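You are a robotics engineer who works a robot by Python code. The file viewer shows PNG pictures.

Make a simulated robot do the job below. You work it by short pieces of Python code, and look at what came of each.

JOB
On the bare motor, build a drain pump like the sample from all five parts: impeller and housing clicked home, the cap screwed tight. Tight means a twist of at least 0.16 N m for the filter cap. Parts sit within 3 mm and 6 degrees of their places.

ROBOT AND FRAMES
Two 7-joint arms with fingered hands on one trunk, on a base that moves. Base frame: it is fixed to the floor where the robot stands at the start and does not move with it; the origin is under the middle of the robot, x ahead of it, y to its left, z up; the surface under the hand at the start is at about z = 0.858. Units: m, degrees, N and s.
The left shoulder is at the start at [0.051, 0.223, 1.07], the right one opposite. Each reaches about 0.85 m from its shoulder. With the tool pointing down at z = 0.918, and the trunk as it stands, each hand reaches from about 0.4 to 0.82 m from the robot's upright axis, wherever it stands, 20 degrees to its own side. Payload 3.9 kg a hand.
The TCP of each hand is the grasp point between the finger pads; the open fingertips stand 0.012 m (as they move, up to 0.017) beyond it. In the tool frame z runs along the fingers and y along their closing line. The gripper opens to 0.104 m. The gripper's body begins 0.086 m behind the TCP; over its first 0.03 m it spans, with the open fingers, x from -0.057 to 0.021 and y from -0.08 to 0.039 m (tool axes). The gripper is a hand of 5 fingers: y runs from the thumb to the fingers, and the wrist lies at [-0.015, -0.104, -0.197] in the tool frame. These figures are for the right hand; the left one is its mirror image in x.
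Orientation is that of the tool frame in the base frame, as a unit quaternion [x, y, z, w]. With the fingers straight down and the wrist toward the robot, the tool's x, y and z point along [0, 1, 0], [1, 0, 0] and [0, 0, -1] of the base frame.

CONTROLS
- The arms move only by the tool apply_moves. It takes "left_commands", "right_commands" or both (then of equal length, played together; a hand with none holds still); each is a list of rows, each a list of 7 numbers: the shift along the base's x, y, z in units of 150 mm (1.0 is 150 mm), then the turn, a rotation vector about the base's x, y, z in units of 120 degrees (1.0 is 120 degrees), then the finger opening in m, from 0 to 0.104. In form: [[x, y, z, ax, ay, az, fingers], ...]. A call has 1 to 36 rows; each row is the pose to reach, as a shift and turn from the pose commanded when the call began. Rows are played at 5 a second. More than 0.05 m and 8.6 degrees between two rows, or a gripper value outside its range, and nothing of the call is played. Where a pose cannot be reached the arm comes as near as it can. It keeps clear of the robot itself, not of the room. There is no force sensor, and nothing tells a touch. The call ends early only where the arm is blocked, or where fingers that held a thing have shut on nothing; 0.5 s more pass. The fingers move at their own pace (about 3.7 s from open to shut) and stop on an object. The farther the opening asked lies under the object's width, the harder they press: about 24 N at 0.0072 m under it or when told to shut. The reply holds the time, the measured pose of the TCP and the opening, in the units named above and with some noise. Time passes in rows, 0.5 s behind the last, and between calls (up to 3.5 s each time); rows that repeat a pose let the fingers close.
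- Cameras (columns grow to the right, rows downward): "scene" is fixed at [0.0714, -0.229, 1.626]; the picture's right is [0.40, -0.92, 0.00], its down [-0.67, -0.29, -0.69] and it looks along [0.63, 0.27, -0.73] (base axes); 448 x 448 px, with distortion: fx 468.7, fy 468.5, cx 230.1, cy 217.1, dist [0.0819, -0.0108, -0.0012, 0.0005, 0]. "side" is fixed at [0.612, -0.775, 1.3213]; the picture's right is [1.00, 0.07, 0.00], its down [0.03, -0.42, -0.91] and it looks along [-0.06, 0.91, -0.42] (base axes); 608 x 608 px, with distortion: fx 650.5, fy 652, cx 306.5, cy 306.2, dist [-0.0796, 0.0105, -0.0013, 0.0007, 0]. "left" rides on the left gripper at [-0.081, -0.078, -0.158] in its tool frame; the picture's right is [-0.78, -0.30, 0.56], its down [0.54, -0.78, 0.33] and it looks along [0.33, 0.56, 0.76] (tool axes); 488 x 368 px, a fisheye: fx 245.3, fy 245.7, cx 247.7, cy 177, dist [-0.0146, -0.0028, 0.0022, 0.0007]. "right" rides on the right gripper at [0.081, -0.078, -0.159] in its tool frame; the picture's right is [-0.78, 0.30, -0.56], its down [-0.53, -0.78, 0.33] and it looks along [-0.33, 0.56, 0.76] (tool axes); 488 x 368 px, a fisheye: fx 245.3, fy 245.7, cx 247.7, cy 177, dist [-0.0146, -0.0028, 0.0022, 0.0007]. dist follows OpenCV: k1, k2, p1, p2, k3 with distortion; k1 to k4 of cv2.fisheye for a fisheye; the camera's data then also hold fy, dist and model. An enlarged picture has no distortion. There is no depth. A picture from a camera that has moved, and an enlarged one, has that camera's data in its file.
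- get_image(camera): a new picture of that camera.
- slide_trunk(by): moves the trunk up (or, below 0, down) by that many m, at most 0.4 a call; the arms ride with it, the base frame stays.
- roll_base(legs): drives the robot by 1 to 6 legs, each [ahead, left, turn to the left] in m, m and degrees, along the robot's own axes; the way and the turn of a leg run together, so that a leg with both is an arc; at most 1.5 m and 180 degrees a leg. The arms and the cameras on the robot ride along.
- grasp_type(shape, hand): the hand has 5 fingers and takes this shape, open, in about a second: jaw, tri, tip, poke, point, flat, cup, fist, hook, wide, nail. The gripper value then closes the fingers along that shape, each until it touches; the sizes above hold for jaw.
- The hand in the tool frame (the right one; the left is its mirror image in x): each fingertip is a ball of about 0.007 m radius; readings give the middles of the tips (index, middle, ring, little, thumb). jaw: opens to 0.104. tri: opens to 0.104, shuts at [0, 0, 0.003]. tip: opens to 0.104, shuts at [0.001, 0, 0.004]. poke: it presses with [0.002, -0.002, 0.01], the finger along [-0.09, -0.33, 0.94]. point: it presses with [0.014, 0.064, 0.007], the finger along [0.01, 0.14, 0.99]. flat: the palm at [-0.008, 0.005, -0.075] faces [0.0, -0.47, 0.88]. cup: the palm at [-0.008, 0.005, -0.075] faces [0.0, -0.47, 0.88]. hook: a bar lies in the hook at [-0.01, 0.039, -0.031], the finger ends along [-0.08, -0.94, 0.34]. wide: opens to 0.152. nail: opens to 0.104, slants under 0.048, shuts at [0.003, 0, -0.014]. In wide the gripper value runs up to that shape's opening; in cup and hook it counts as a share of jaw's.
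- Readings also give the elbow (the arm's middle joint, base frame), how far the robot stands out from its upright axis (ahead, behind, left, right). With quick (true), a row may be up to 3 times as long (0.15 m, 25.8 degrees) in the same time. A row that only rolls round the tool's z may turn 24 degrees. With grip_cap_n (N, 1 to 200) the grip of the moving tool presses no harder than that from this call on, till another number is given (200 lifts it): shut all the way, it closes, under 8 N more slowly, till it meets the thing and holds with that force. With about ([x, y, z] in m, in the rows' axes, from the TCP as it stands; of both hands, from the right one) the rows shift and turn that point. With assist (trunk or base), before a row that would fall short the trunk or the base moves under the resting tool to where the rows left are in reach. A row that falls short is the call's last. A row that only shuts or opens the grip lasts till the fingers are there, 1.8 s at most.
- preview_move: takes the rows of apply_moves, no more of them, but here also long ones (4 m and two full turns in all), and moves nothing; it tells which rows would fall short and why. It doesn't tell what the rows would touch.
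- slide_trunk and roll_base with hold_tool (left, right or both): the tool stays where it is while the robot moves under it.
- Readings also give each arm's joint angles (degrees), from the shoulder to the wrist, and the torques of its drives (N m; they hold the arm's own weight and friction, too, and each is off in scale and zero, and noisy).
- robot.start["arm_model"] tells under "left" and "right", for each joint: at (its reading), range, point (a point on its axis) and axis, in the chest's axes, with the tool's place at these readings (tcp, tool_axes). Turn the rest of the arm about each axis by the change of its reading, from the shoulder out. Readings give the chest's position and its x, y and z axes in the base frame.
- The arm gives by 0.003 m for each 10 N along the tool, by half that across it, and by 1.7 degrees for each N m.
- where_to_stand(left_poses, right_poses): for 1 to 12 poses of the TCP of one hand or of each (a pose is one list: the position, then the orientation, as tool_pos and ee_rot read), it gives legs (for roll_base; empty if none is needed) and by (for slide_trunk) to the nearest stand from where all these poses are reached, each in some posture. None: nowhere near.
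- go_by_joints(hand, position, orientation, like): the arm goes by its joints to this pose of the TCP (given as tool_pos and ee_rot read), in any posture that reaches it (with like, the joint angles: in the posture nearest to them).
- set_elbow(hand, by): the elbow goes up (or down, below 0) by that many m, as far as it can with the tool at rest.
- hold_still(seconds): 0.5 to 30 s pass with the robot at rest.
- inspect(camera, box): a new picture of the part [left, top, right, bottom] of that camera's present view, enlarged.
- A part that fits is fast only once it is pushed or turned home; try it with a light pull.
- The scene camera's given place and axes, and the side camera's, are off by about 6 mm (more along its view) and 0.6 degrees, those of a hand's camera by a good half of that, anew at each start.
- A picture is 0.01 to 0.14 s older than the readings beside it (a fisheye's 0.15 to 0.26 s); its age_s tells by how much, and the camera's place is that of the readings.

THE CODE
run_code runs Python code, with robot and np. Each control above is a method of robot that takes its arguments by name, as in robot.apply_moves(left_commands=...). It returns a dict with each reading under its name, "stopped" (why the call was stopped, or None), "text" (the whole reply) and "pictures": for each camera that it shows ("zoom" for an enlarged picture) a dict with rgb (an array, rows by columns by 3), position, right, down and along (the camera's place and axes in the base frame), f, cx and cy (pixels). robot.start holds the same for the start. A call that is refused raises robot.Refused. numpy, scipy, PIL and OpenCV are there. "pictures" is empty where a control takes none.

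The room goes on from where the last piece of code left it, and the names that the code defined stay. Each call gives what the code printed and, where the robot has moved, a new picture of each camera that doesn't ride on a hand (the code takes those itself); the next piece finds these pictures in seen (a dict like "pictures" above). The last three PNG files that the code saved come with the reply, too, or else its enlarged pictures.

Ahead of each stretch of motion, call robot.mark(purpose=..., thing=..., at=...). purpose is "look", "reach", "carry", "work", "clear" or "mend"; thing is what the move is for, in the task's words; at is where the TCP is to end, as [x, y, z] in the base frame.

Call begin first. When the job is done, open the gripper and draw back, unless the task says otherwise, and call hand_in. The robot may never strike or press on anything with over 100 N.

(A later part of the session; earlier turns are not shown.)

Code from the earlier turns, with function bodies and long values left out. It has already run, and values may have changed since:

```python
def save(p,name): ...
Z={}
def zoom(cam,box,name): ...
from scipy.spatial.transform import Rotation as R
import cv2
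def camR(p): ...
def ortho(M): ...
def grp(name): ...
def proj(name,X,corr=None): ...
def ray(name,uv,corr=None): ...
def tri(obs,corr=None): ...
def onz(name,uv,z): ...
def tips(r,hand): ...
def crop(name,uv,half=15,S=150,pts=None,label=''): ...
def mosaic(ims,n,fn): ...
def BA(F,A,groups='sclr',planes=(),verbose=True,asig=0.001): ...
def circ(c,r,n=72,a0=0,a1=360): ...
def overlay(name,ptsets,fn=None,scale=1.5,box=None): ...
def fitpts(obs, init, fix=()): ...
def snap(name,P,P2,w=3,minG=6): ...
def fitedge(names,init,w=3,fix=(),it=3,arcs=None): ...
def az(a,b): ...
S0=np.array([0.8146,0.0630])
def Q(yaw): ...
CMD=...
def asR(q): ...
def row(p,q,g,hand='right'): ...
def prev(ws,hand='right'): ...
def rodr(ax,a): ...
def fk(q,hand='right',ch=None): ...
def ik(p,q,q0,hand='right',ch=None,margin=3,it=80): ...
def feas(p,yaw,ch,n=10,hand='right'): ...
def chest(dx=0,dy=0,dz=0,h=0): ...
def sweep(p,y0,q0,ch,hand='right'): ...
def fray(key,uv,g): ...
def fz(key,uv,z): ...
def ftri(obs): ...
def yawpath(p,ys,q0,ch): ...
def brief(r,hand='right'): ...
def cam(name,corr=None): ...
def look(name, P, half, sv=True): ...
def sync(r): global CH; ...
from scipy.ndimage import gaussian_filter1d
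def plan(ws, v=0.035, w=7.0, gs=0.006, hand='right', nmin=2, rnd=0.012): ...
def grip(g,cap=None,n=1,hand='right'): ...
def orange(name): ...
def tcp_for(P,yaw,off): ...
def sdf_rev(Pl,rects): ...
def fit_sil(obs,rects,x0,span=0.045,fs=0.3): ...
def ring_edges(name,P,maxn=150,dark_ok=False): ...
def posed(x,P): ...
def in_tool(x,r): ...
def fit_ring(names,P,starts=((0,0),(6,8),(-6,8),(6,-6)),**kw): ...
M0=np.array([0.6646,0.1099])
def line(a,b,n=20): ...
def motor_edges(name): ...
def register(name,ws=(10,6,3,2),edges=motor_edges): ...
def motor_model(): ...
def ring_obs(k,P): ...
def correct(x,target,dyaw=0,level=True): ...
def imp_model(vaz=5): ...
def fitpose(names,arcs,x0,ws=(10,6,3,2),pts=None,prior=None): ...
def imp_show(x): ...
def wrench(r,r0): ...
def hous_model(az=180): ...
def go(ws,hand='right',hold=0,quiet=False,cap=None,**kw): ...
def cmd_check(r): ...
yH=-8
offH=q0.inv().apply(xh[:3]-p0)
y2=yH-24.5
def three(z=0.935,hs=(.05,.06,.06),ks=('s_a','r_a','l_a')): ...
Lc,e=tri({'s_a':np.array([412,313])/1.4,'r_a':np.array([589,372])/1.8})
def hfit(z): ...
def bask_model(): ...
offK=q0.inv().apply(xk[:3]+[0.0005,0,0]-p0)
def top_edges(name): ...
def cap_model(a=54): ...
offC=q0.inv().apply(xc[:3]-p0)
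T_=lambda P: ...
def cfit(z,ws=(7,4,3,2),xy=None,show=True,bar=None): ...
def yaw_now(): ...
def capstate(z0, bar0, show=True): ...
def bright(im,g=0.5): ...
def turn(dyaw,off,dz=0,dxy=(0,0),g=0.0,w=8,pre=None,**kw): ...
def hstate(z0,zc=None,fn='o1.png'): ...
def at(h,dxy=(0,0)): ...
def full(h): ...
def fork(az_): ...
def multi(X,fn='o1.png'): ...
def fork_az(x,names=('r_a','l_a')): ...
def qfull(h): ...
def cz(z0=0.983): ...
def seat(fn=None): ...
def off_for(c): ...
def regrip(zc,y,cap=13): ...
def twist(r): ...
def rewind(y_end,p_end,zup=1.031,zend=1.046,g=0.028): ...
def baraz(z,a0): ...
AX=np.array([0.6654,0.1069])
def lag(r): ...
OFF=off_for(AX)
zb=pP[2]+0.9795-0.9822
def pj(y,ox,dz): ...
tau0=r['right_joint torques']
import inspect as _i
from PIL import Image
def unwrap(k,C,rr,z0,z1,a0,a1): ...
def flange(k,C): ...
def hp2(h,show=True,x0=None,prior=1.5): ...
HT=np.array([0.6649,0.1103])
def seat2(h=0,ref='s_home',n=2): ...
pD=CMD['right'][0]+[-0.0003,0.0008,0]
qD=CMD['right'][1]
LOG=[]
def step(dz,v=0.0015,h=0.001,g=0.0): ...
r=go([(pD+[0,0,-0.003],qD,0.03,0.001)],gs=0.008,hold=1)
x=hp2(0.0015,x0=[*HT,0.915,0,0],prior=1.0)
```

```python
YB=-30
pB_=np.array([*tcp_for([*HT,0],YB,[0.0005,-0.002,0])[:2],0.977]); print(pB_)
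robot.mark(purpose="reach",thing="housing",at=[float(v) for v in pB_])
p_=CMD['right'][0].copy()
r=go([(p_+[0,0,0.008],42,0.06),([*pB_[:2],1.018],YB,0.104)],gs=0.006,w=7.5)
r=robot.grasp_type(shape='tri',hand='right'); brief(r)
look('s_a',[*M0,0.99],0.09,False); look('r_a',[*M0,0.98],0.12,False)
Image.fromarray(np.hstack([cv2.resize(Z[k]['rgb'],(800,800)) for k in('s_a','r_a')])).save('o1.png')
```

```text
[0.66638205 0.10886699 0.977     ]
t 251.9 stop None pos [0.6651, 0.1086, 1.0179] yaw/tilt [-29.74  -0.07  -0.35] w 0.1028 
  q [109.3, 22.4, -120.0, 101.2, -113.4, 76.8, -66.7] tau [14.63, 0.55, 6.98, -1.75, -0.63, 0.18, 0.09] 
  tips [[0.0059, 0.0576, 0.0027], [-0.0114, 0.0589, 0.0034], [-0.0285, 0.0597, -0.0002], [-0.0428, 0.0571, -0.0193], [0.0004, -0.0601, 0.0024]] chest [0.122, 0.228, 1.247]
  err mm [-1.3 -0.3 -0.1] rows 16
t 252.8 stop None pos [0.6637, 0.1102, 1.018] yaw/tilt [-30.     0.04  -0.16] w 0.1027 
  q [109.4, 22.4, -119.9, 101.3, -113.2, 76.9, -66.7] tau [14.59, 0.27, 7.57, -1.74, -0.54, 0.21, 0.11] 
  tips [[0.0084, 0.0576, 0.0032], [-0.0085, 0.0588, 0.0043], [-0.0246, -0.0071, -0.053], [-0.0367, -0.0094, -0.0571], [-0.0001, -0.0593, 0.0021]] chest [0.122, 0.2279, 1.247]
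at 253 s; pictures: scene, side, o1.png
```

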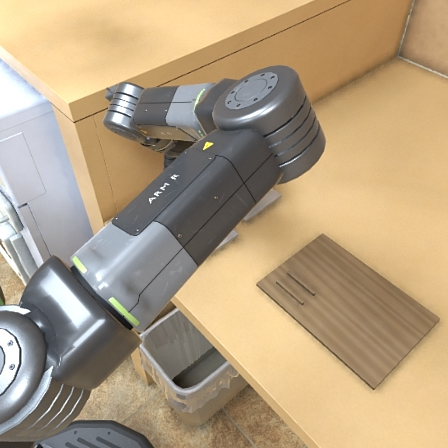

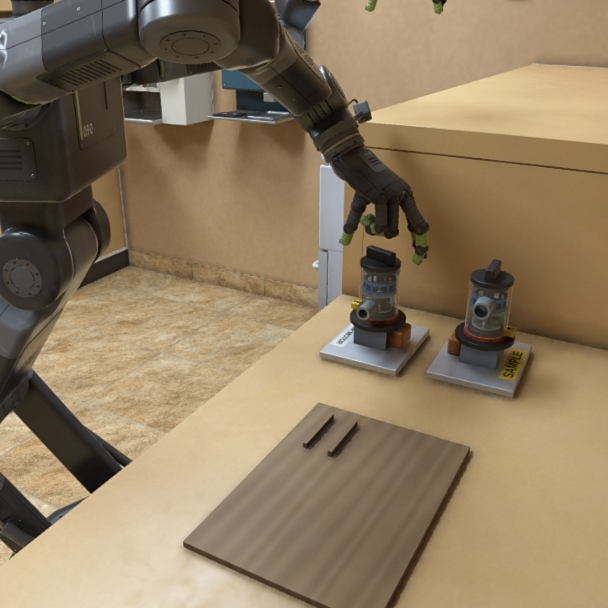

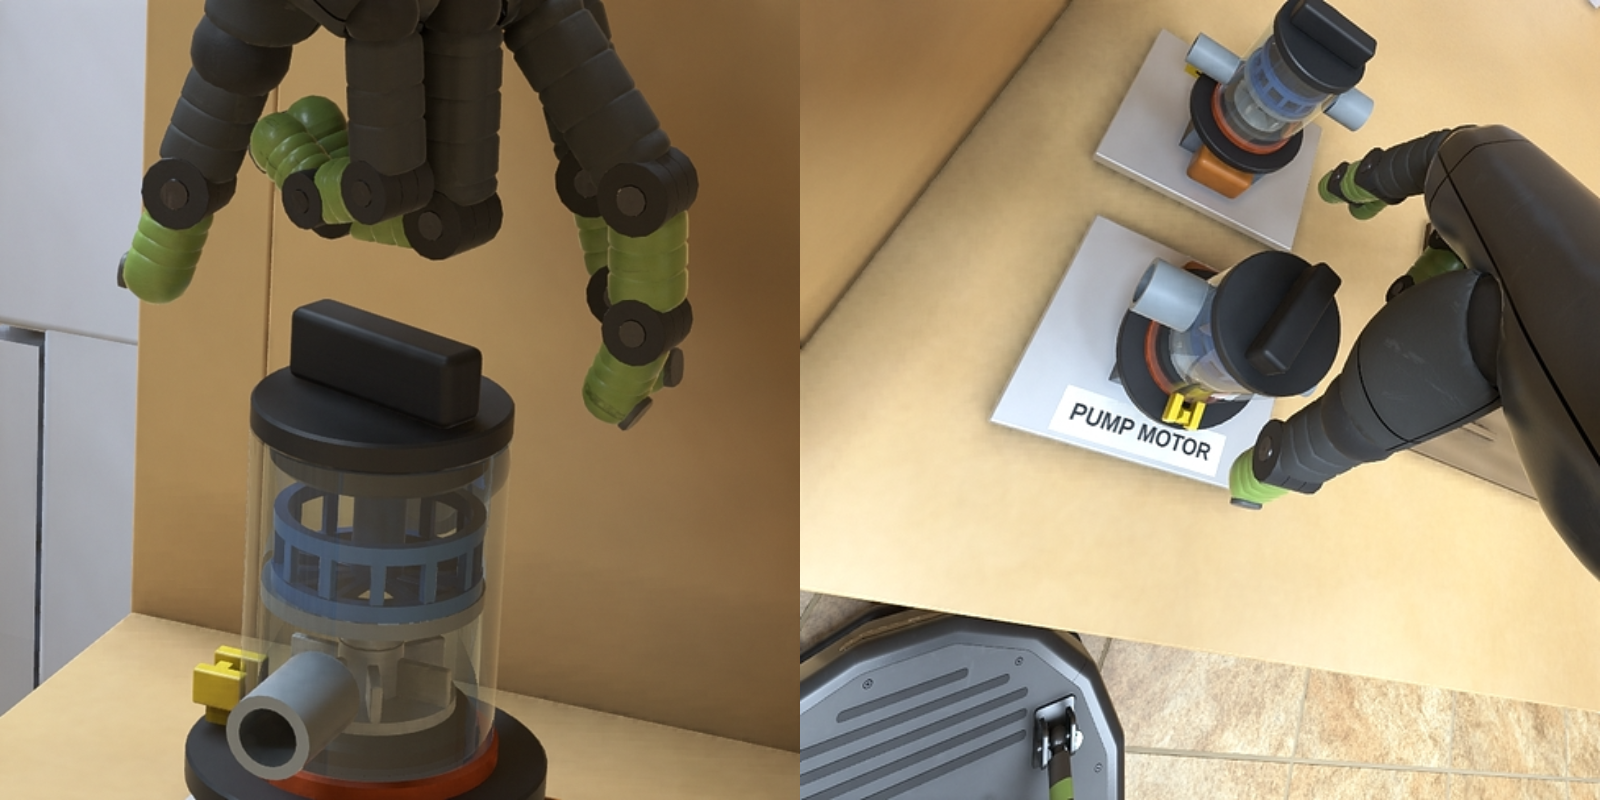

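```python
YB=-42
pB_=np.array([*tcp_for([*HT,0],YB,[0.0005,-0.002,0])[:2],0.978])+[0.0005,-0.0005,0]; print(pB_)
r=go([([*pB_[:2],0.995],YB,0.085,0.012),(pB_,YB,0.07,0.008)])
tau0=r['right_joint torques']; seat2(0.0015)
look('s_a',[*M0,0.99],0.06,False); look('r_a',[*M0,0.98],0.08,False); look('l_a',[*M0,0.98],0.08,False)
Image.fromarray(np.hstack([cv2.resize(Z[k]['rgb'],(760,760)) for k in('s_a','r_a','l_a')])).save('o1.png')
```

```text
[0.66655172 0.10809017 0.978     ]
t 254.8 stop None pos [0.6634, 0.1086, 0.9758] yaw/tilt [-42.35   0.27  -0.24] w 0.0659 
  q [103.9, 17.8, -120.9, 95.7, -112.3, 81.4, -55.7] tau [15.49, 1.33, 7.24, -1.07, -0.62, 0.38, 0.19] 
  tips [[0.0085, 0.0404, 0.0039], [-0.0088, 0.0409, 0.0038], [-0.0248, -0.0069, -0.056], [-0.0367, -0.0081, -0.0633], [0.0005, -0.0391, 0.003]] chest [0.123, 0.2277, 1.2456]
  err mm [-3.2  0.5 -2.2] rows 7
   outlet, fork, ledge (right, up, score) [(-0.28, 1.53, 0.97), (-0.05, 1.48, 0.98), (-0.13, 1.47, 0.96)]
at 255 s; pictures: scene, side
```

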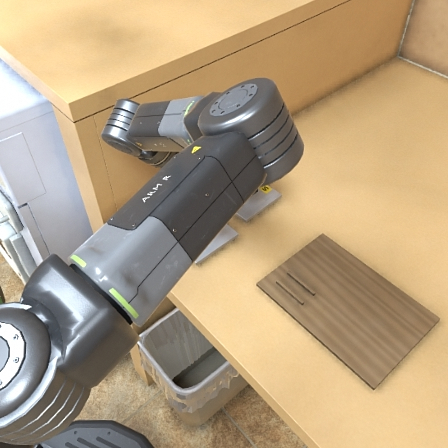

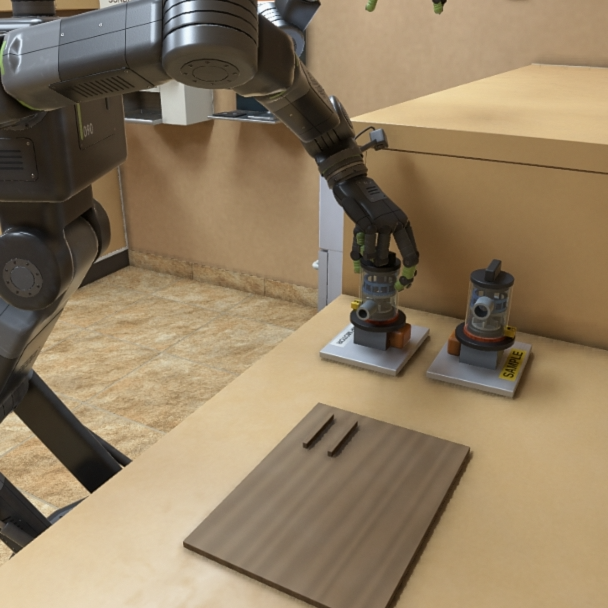

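View /workdir/runs/start0/o1.png

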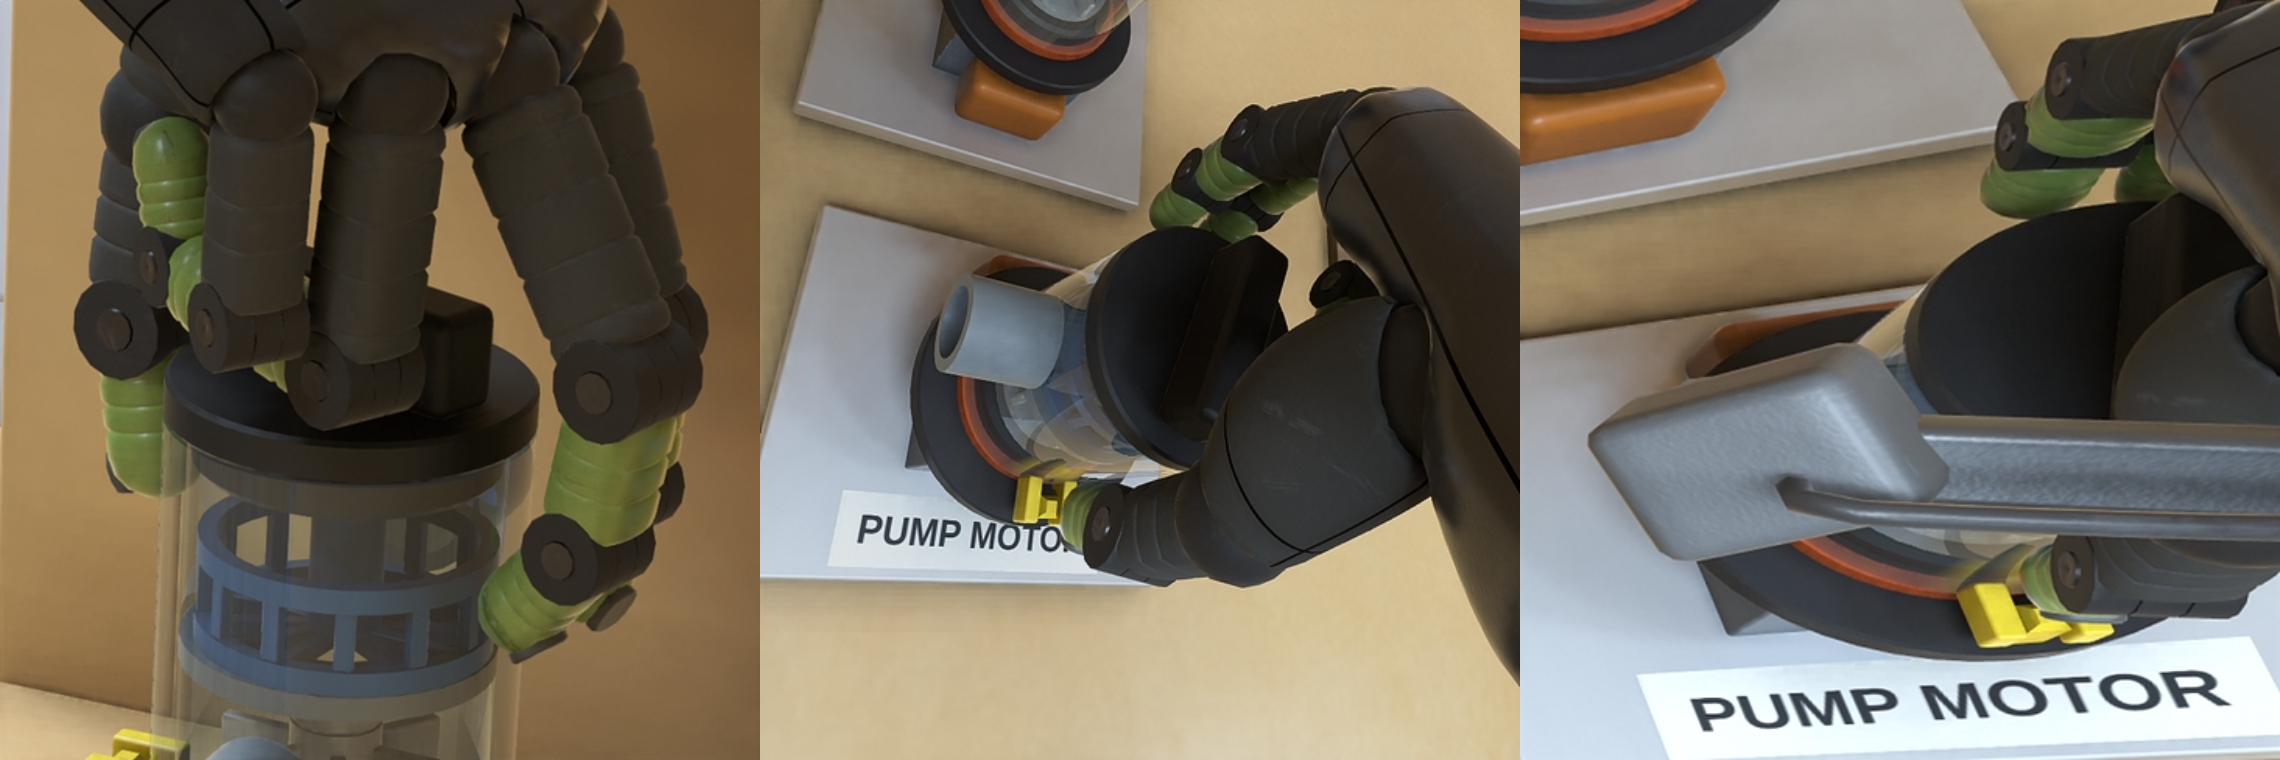

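```python
rs=[robot.get_image(camera='side') for _ in range(3)]
print([ (q_.get('right_tool_pos'),q_.get('chest position')) for q_ in rs])
Pt=np.array(r['right_tool_pos']); qt=R.from_quat(r['right_ee_rot']); tp_=qt.apply(np.array(r['right_fingertips']))+Pt
def ball(k,P,rad=0.0072):
    c=cam(k)[0]; d=(P-c)/np.linalg.norm(P-c); u=np.cross(d,[0,0,1]); u/=np.linalg.norm(u); v=np.cross(d,u); a=np.radians(np.arange(0,360,15))[:,None]
    return P+rad*(np.cos(a)*u+np.sin(a)*v)
look('r_1',[*M0,0.95],0.1,False)
i1=overlay('r_1',[np.vstack([ball('r_1',tp_[i]) for i in(0,1,4)]),circ([*HT,0.9962],.0291)],None,1.5)
register('r_1')
i2=overlay('r_1',[np.vstack([ball('r_1',tp_[i]) for i in(0,1,4)]),circ([*HT,0.9962],.0291)],None,1.5)
i0=overlay('s_a',[np.vstack([ball('s_a',tp_[i]) for i in(0,1,4)]),circ([*HT,0.9962],.0291)],None,1.5)
Image.fromarray(np.hstack([cv2.resize(i,(760,760)) for i in(i0,i1,i2)])).save('o1.png')
print(np.round(tp_,4), np.linalg.norm(tp_[:,:2]-HT,axis=1))
```

```text
[(None, None), (None, None), (None, None)]
r_1 shift mm [ 0.3 -0.  -1.9] res 0.23 116
[[0.699  0.0876 0.9718]
 [0.6877 0.0745 0.972 ]
 [0.6419 0.0952 1.032 ]
 [0.633  0.0872 1.0393]
 [0.6348 0.1353 0.9728]] [0.04090832 0.0424104  0.0275731  0.0393938  0.03910575]
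at 255 s; pictures: none, as the robot has not moved
```

View /workdir/runs/start0/o1.png

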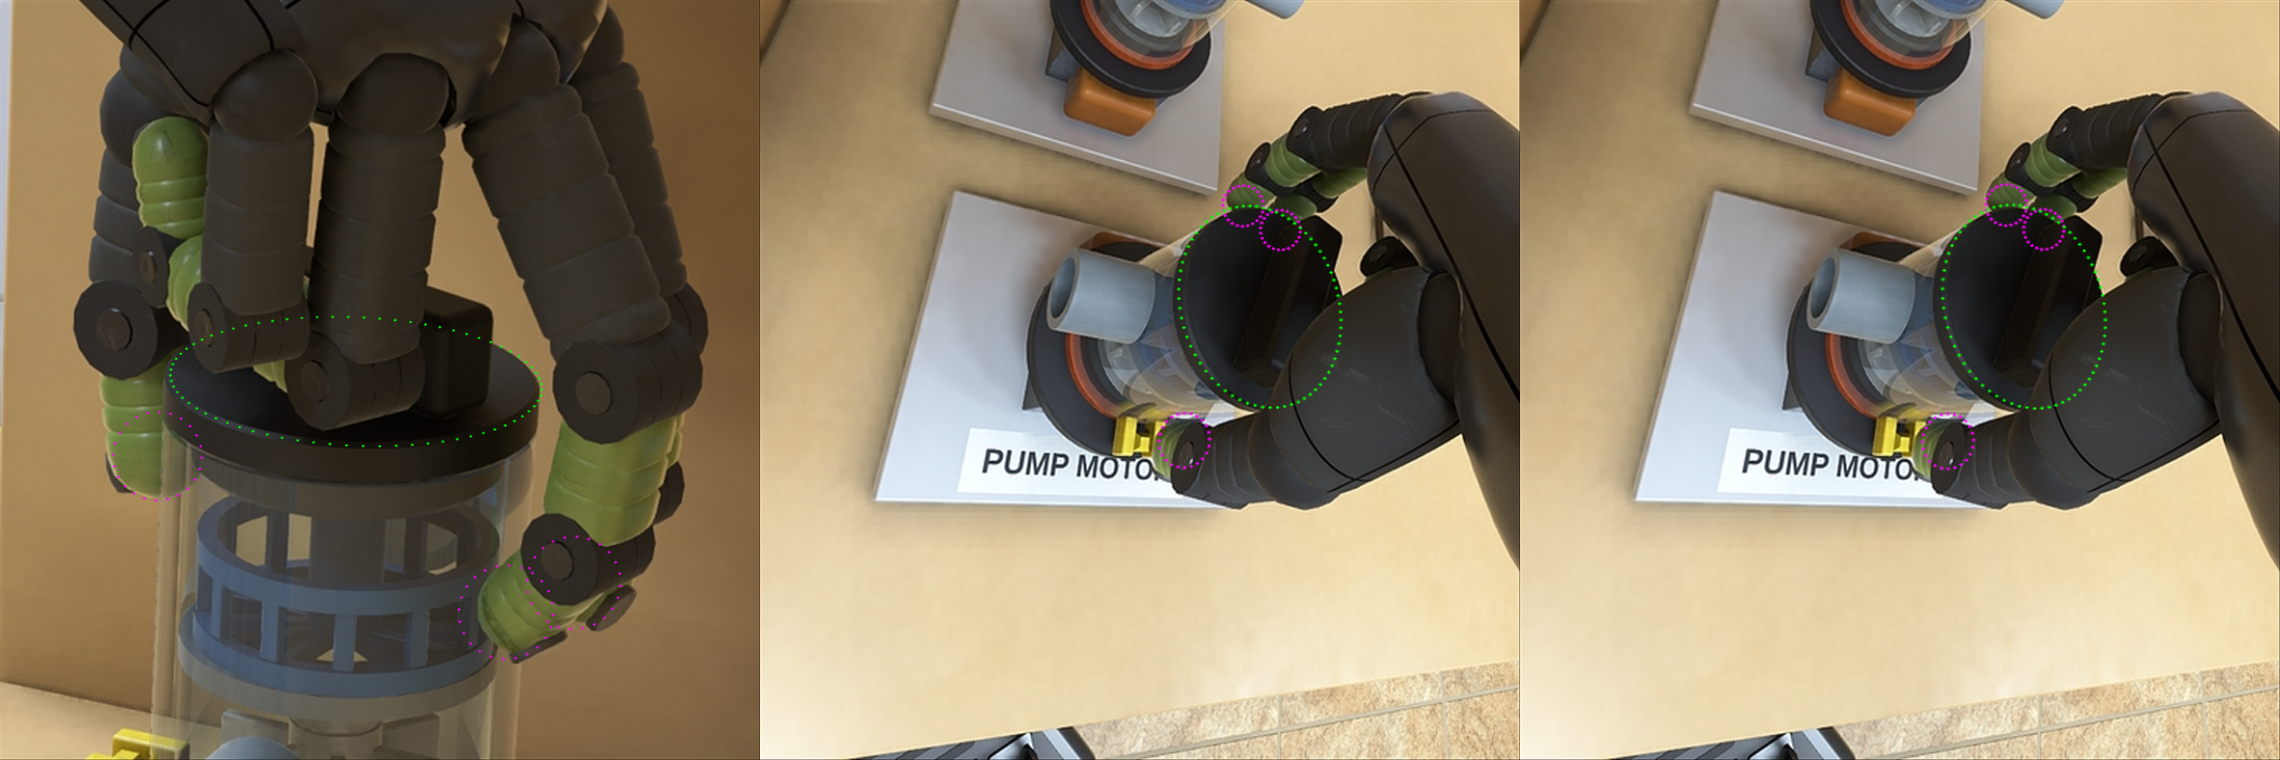

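```python
pD=pB_+[-0.0003,0.0022,0.001]; qD=Q(YB) if isinstance(Q(YB),R) else asR(YB)
r=go([(pD,qD,0.066,0.002)],quiet=True); tau0=r['right_joint torques']; print(r['right_tool_pos'],r['right_grip_width'])
r=grip(0.045,25,2)
print('F',wrench(r,tau0)); seat2(0.0015)
look('s_a',[*M0,0.99],0.06,False); look('r_a',[*M0,0.98],0.08,False)
Image.fromarray(np.hstack([cv2.resize(Z[k]['rgb'],(700,700)) for k in('s_a','r_a')])).save('o1.png')
```

```text
[0.6627, 0.1105, 0.9795] 0.0682
t 257.4 stop None pos [0.6652, 0.1107, 0.9787] yaw/tilt [-42.35   0.16  -0.2 ] w 0.048 
  q [104.0, 17.5, -120.8, 95.7, -112.1, 81.6, -55.6] tau [14.77, 0.19, 7.61, -0.75, -0.19, 0.16, 0.18] 
  tips [[0.0087, 0.0327, 0.0036], [-0.0086, 0.0328, 0.0044], [-0.025, -0.0065, -0.0634], [-0.0358, -0.0069, -0.0691], [0.0002, -0.034, 0.0031]] chest [0.1233, 0.2274, 1.2456]
F [-2.   1.2  1.3]
   outlet, fork, ledge (right, up, score) [(-0.39, 2.08, 0.97), (-0.34, 1.55, 0.95), (-0.52, 2.14, 0.91)]
at 257 s; pictures: scene, side, o1.png
```

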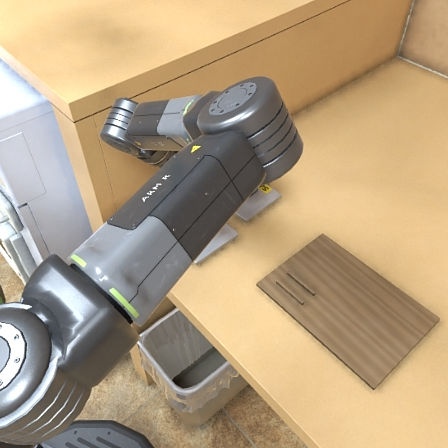

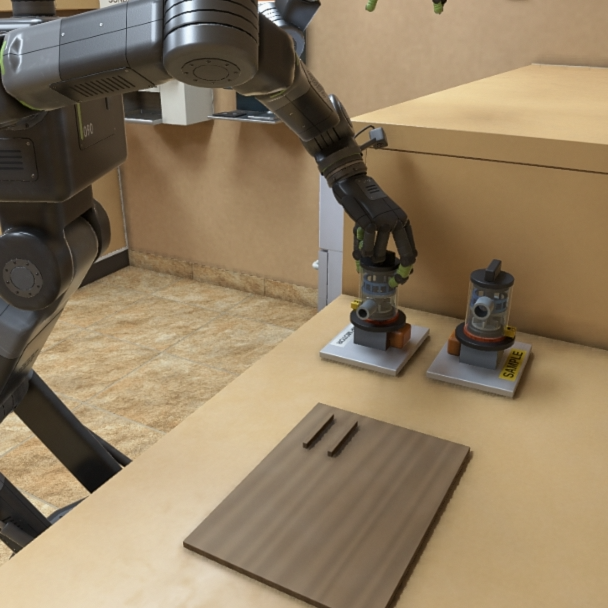

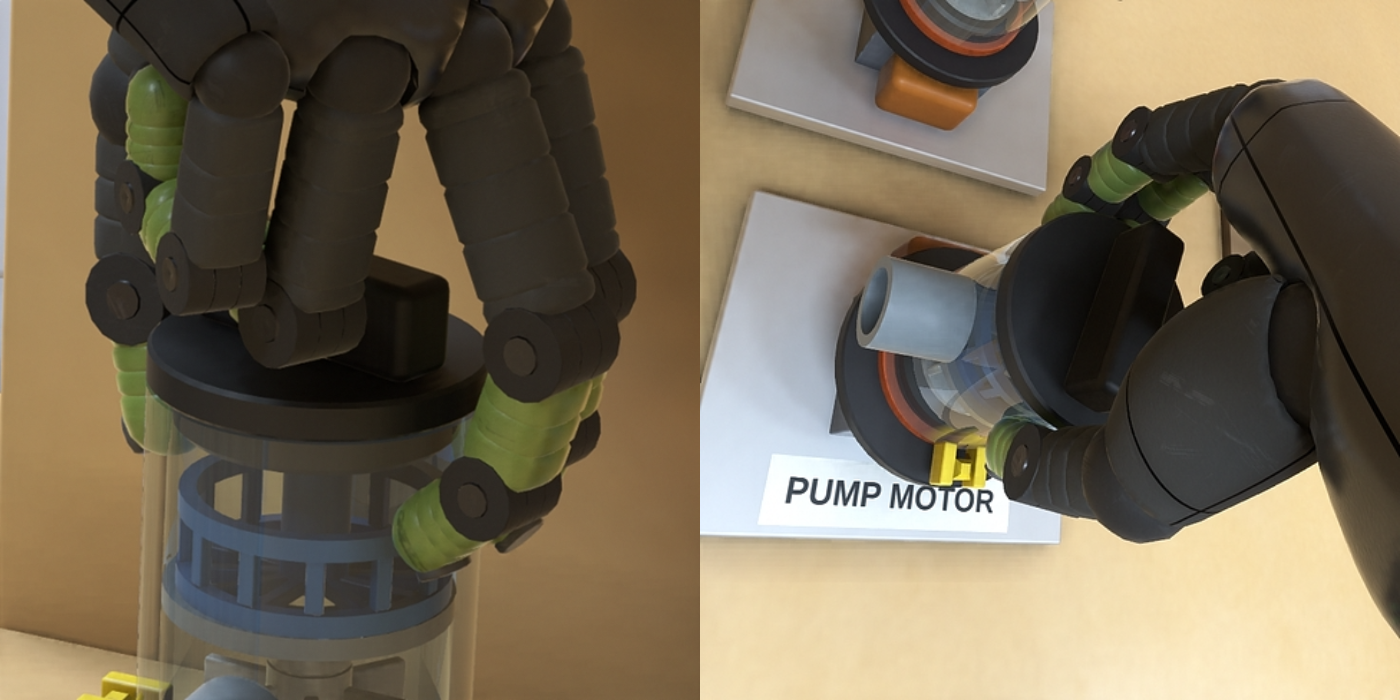

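```python
pD=pD+[0.0007,-0.0004,0]
robot.mark(purpose="work",thing="housing",at=[float(v) for v in pD-[0,0,0.002]])
LOG=[]
for dz in(-0.005,-0.011): step(dz,0.002,0.001,0.045)
Image.fromarray(np.hstack([l[3] for l in LOG])).save('o2.png')
```

```text
dz -0.005 tcp [0.6661, 0.1105, 0.977] err [-0.9  0.6  3. ] F [-0.7  1.9 -5.7] tau [11.41, 0.26, 6.64, -0.69, 0.28, -0.44, 0.08] w 0.0501 
   tips [[0.0087, 0.0327, 0.0036], [-0.0095, 0.0321, 0.0037], [-0.0255, -0.0037, -0.0657], [-0.0367, -0.0054, -0.0706], [0.0005, -0.0353, 0.0027]]
   outlet, fork, ledge (right, up, score) [(0.57, 0.31, 0.98), (0.09, 0.26, 0.99), (0.17, 0.37, 0.97)]
dz -0.011 tcp [0.666, 0.1105, 0.9758] err [-1.   0.6  7.8] F [  0.6   2.1 -13.7] tau [7.94, 0.26, 4.46, 0.14, 0.77, -0.96, 0.22] w 0.0503 
   tips [[0.0088, 0.0317, 0.0035], [-0.0095, 0.0321, 0.0037], [-0.0255, -0.0037, -0.0657], [-0.0367, -0.0054, -0.0706], [0.0005, -0.0353, 0.0027]]
   outlet, fork, ledge (right, up, score) [(0.57, 0.31, 0.98), (0.14, 0.26, 0.99), (0.12, 0.31, 0.97)]
at 260 s; pictures: scene, side, o2.png
```

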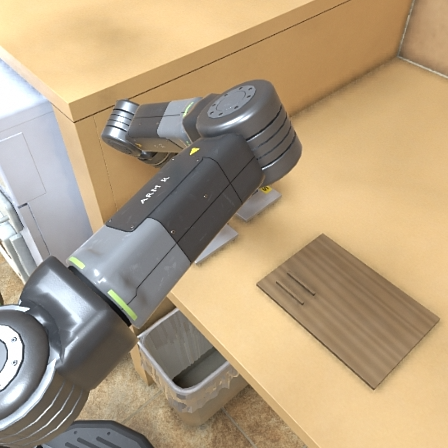

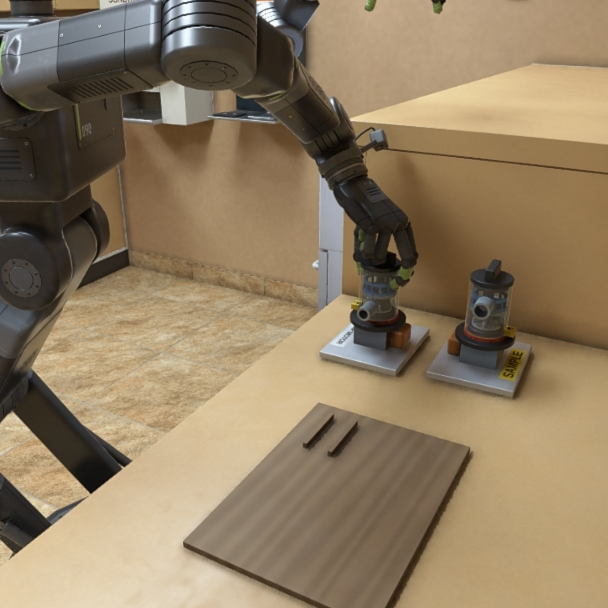

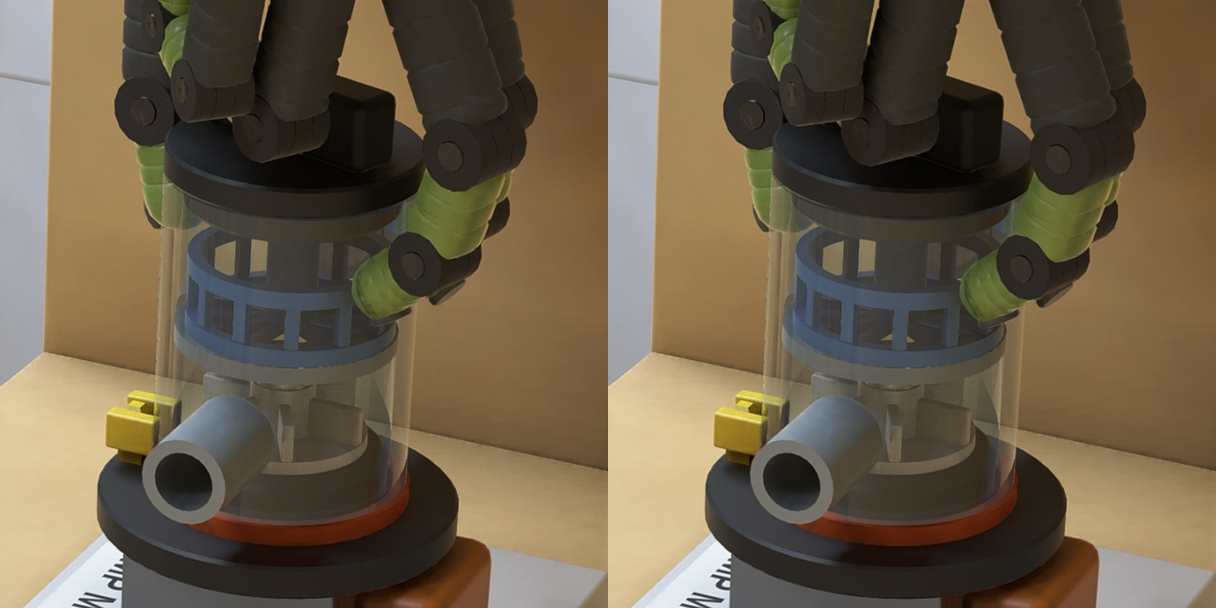

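```python
for dz,v in((-0.0005,0.003),(0.0015,0.0015)):
    r=step(dz,v,0.0005,0.045)
    if np.mean([s[1] for s in LOG[-1][2]])>0.8: break
Image.fromarray(np.hstack([l[3] for l in LOG[-2:]])).save('o2.png')
```

```text
dz -0.0005 tcp [0.6646, 0.1103, 0.9761] err [-2.4  0.4 -2.4] F [-3.6  0.3  2.8] tau [15.12, 0.93, 7.71, -0.39, 0.01, 0.39, 0.13] w 0.0498 
   tips [[0.0095, 0.0317, 0.0038], [-0.0095, 0.0321, 0.0037], [-0.0255, -0.0037, -0.0657], [-0.0367, -0.0054, -0.0706], [0.0005, -0.0353, 0.0027]]
   outlet, fork, ledge (right, up, score) [(0.59, 0.31, 0.98), (0.16, 0.26, 0.99), (0.14, 0.31, 0.97)]
dz 0.0015 tcp [0.6647, 0.1105, 0.9766] err [-2.3  0.6 -3.9] F [-3.   0.8  8.2] tau [17.95, 0.45, 9.15, -1.24, -0.61, 0.63, 0.26] w 0.0496 
   tips [[0.0085, 0.0328, 0.0036], [-0.0095, 0.0321, 0.0037], [-0.0255, -0.0037, -0.0657], [-0.0367, -0.0054, -0.0706], [0.0005, -0.0353, 0.0027]]
   outlet, fork, ledge (right, up, score) [(0.59, 0.31, 0.98), (0.16, 0.26, 0.99), (0.14, 0.31, 0.97)]
at 262 s; pictures: scene, side, o2.png
```

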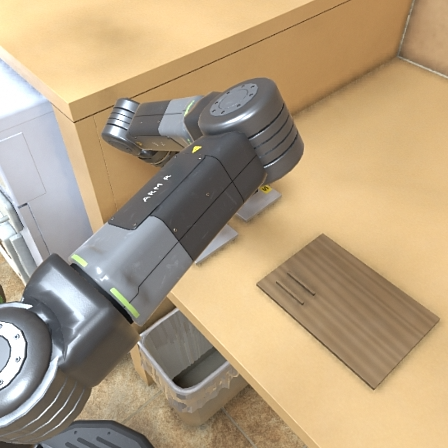

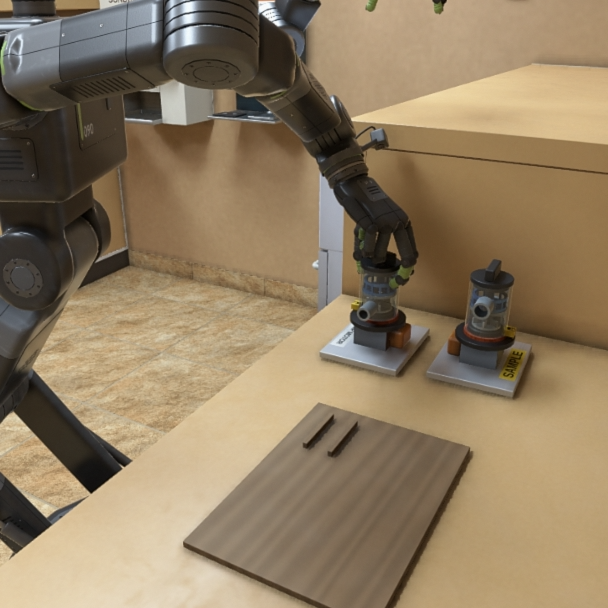

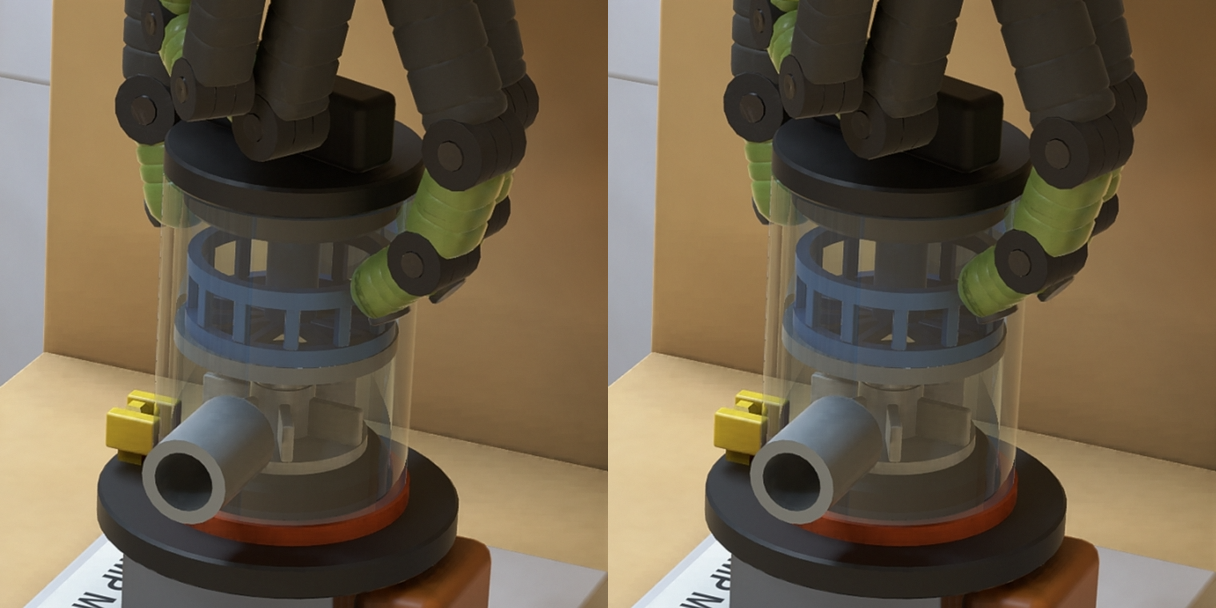

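```python
print('before'); seat2(0.0005)
robot.mark(purpose="clear",thing="housing",at=[0.60,0.04,1.11])
r=go([(pD+[0.0008,0,-0.003],qD,0.045,0.002),(pD+[0.0008,0,-0.003],qD,0.062),(pD+[0.0005,0,0.0],qD,0.085,0.002)],gs=0.005)
seat2(0.0005,n=3); print('F',wrench(r,tau0))
Image.fromarray(Z['s_e']['rgb']).resize((912,912),Image.LANCZOS).save('o2.png')
```

```text
before
   outlet, fork, ledge (right, up, score) [(0.59, 0.31, 0.98), (0.16, 0.26, 0.99), (0.2, 0.37, 0.97)]
t 265.2 stop None pos [0.664, 0.1109, 0.9778] yaw/tilt [-42.35   0.16  -0.2 ] w 0.0856 
  q [103.8, 17.6, -120.7, 95.5, -112.2, 81.6, -55.8] tau [15.6, 0.32, 7.19, -1.27, -0.42, 0.38, 0.14] 
  tips [[0.0091, 0.0486, 0.0039], [-0.0078, 0.049, 0.0035], [-0.0251, -0.0071, -0.0544], [-0.037, -0.0081, -0.0611], [-0.0001, -0.0509, 0.0037]] chest [0.1235, 0.2275, 1.2459]
  err mm [-3.5  1.  -1.2] rows 12
   outlet, fork, ledge (right, up, score) [(0.59, 0.31, 0.98), (0.16, 0.26, 0.99), (0.2, 0.31, 0.97)]
F [-1.4  0.3  2.2]
at 265 s; pictures: scene, side, o2.png
```

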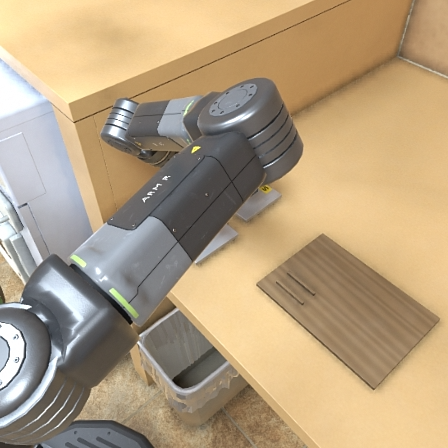

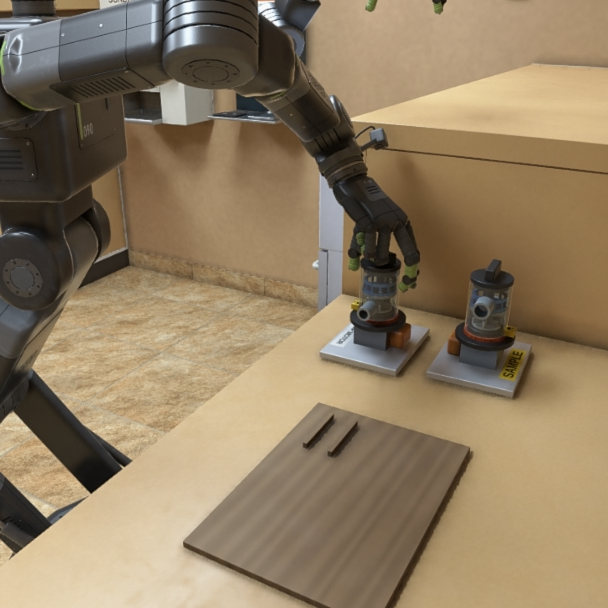

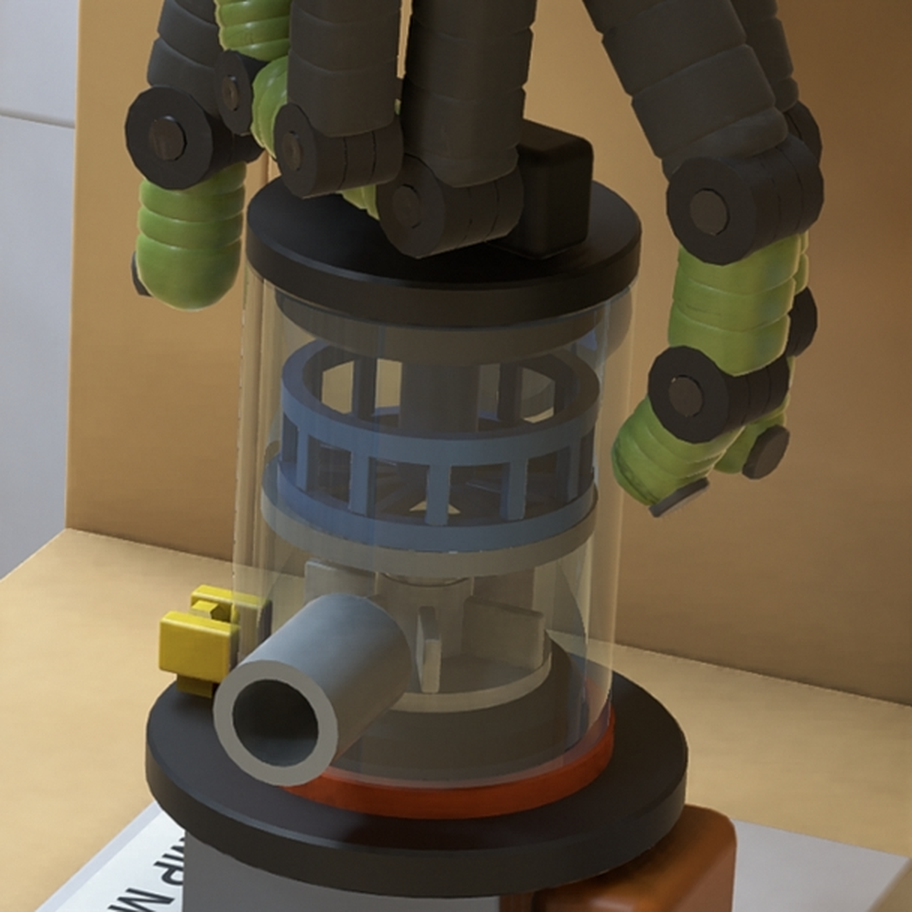

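```python
def lookavg(k,P,h,n=4):
    acc=[]
    for i in range(n): look(k,P,h,False); acc.append(np.array(Z[k]['rgb'],np.float32))
    Z[k]['rgb']=np.mean(acc,0).round().astype(np.uint8)
lookavg('s_smp',[*S0,0.935],0.065); lookavg('s_own',[*M0,0.935],0.065)
CC={k:flange(k,C) for k,C in(('s_smp',S0),('s_own',M0))}; print(CC)
def edge(k,rr,z,a0,a1,sgn,ch=None,w=0.0012):
    zs,U=unwrap(k,CC[k],rr,z-w,z+w,a0,a1); p=U.mean(1); p=p.mean(1) if ch is None else p@np.array(ch); g=sgn*np.gradient(gaussian_filter1d(p,3))
    return round(1000*zs[np.argmax(g)],2)
for nm,a in dict(flange_bottom=(.0425,.9015,-30,10,1),seal_bottom=(.0302,.9088,0,40,-1,[1,-1,0]),imp_bottom=(.020,.9220,-10,30,-1),imp_top=(.020,.9251,12,35,1),ledge_bottom=(.0256,.9465,15,40,-1),).items():
    print(nm,[edge(k,*a) for k in CC])
Image.fromarray(np.hstack([Z['s_own']['rgb'],Z['s_smp']['rgb']])).resize((1824,912),Image.LANCZOS).save('cmp.png')
cols=[]
for rr in(.0425,.0256,.020):
    for k in CC:
        zs,U=unwrap(k,CC[k],rr,0.898,0.955,-30,50); U=np.clip(U*1.5,0,255).astype(np.uint8); U=cv2.resize(U,(240,len(zs))); cv2.putText(U,k,(2,20),0,.6,(255,255,255),1)
        for z in np.arange(0.899,0.9545,0.001): U[int((0.955-z)/0.00005)-1,:(16 if round(z*1000)%5==0 else 6)]=255
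        cols.append(U)
    cols.append(np.zeros((len(zs),20,3),np.uint8))
Image.fromarray(np.hstack(cols)).save('o3.png')
```

```text
{'s_smp': array([0.81589833, 0.06482217]), 's_own': array([0.66524964, 0.11180157])}
flange_bottom [np.float64(901.45), np.float64(901.65)]
seal_bottom [np.float64(909.05), np.float64(909.0)]
imp_bottom [np.float64(921.85), np.float64(922.05)]
imp_top [np.float64(925.0), np.float64(925.15)]
ledge_bottom [np.float64(946.6), np.float64(946.8)]
at 265 s; pictures: cmp.png, o3.png
```

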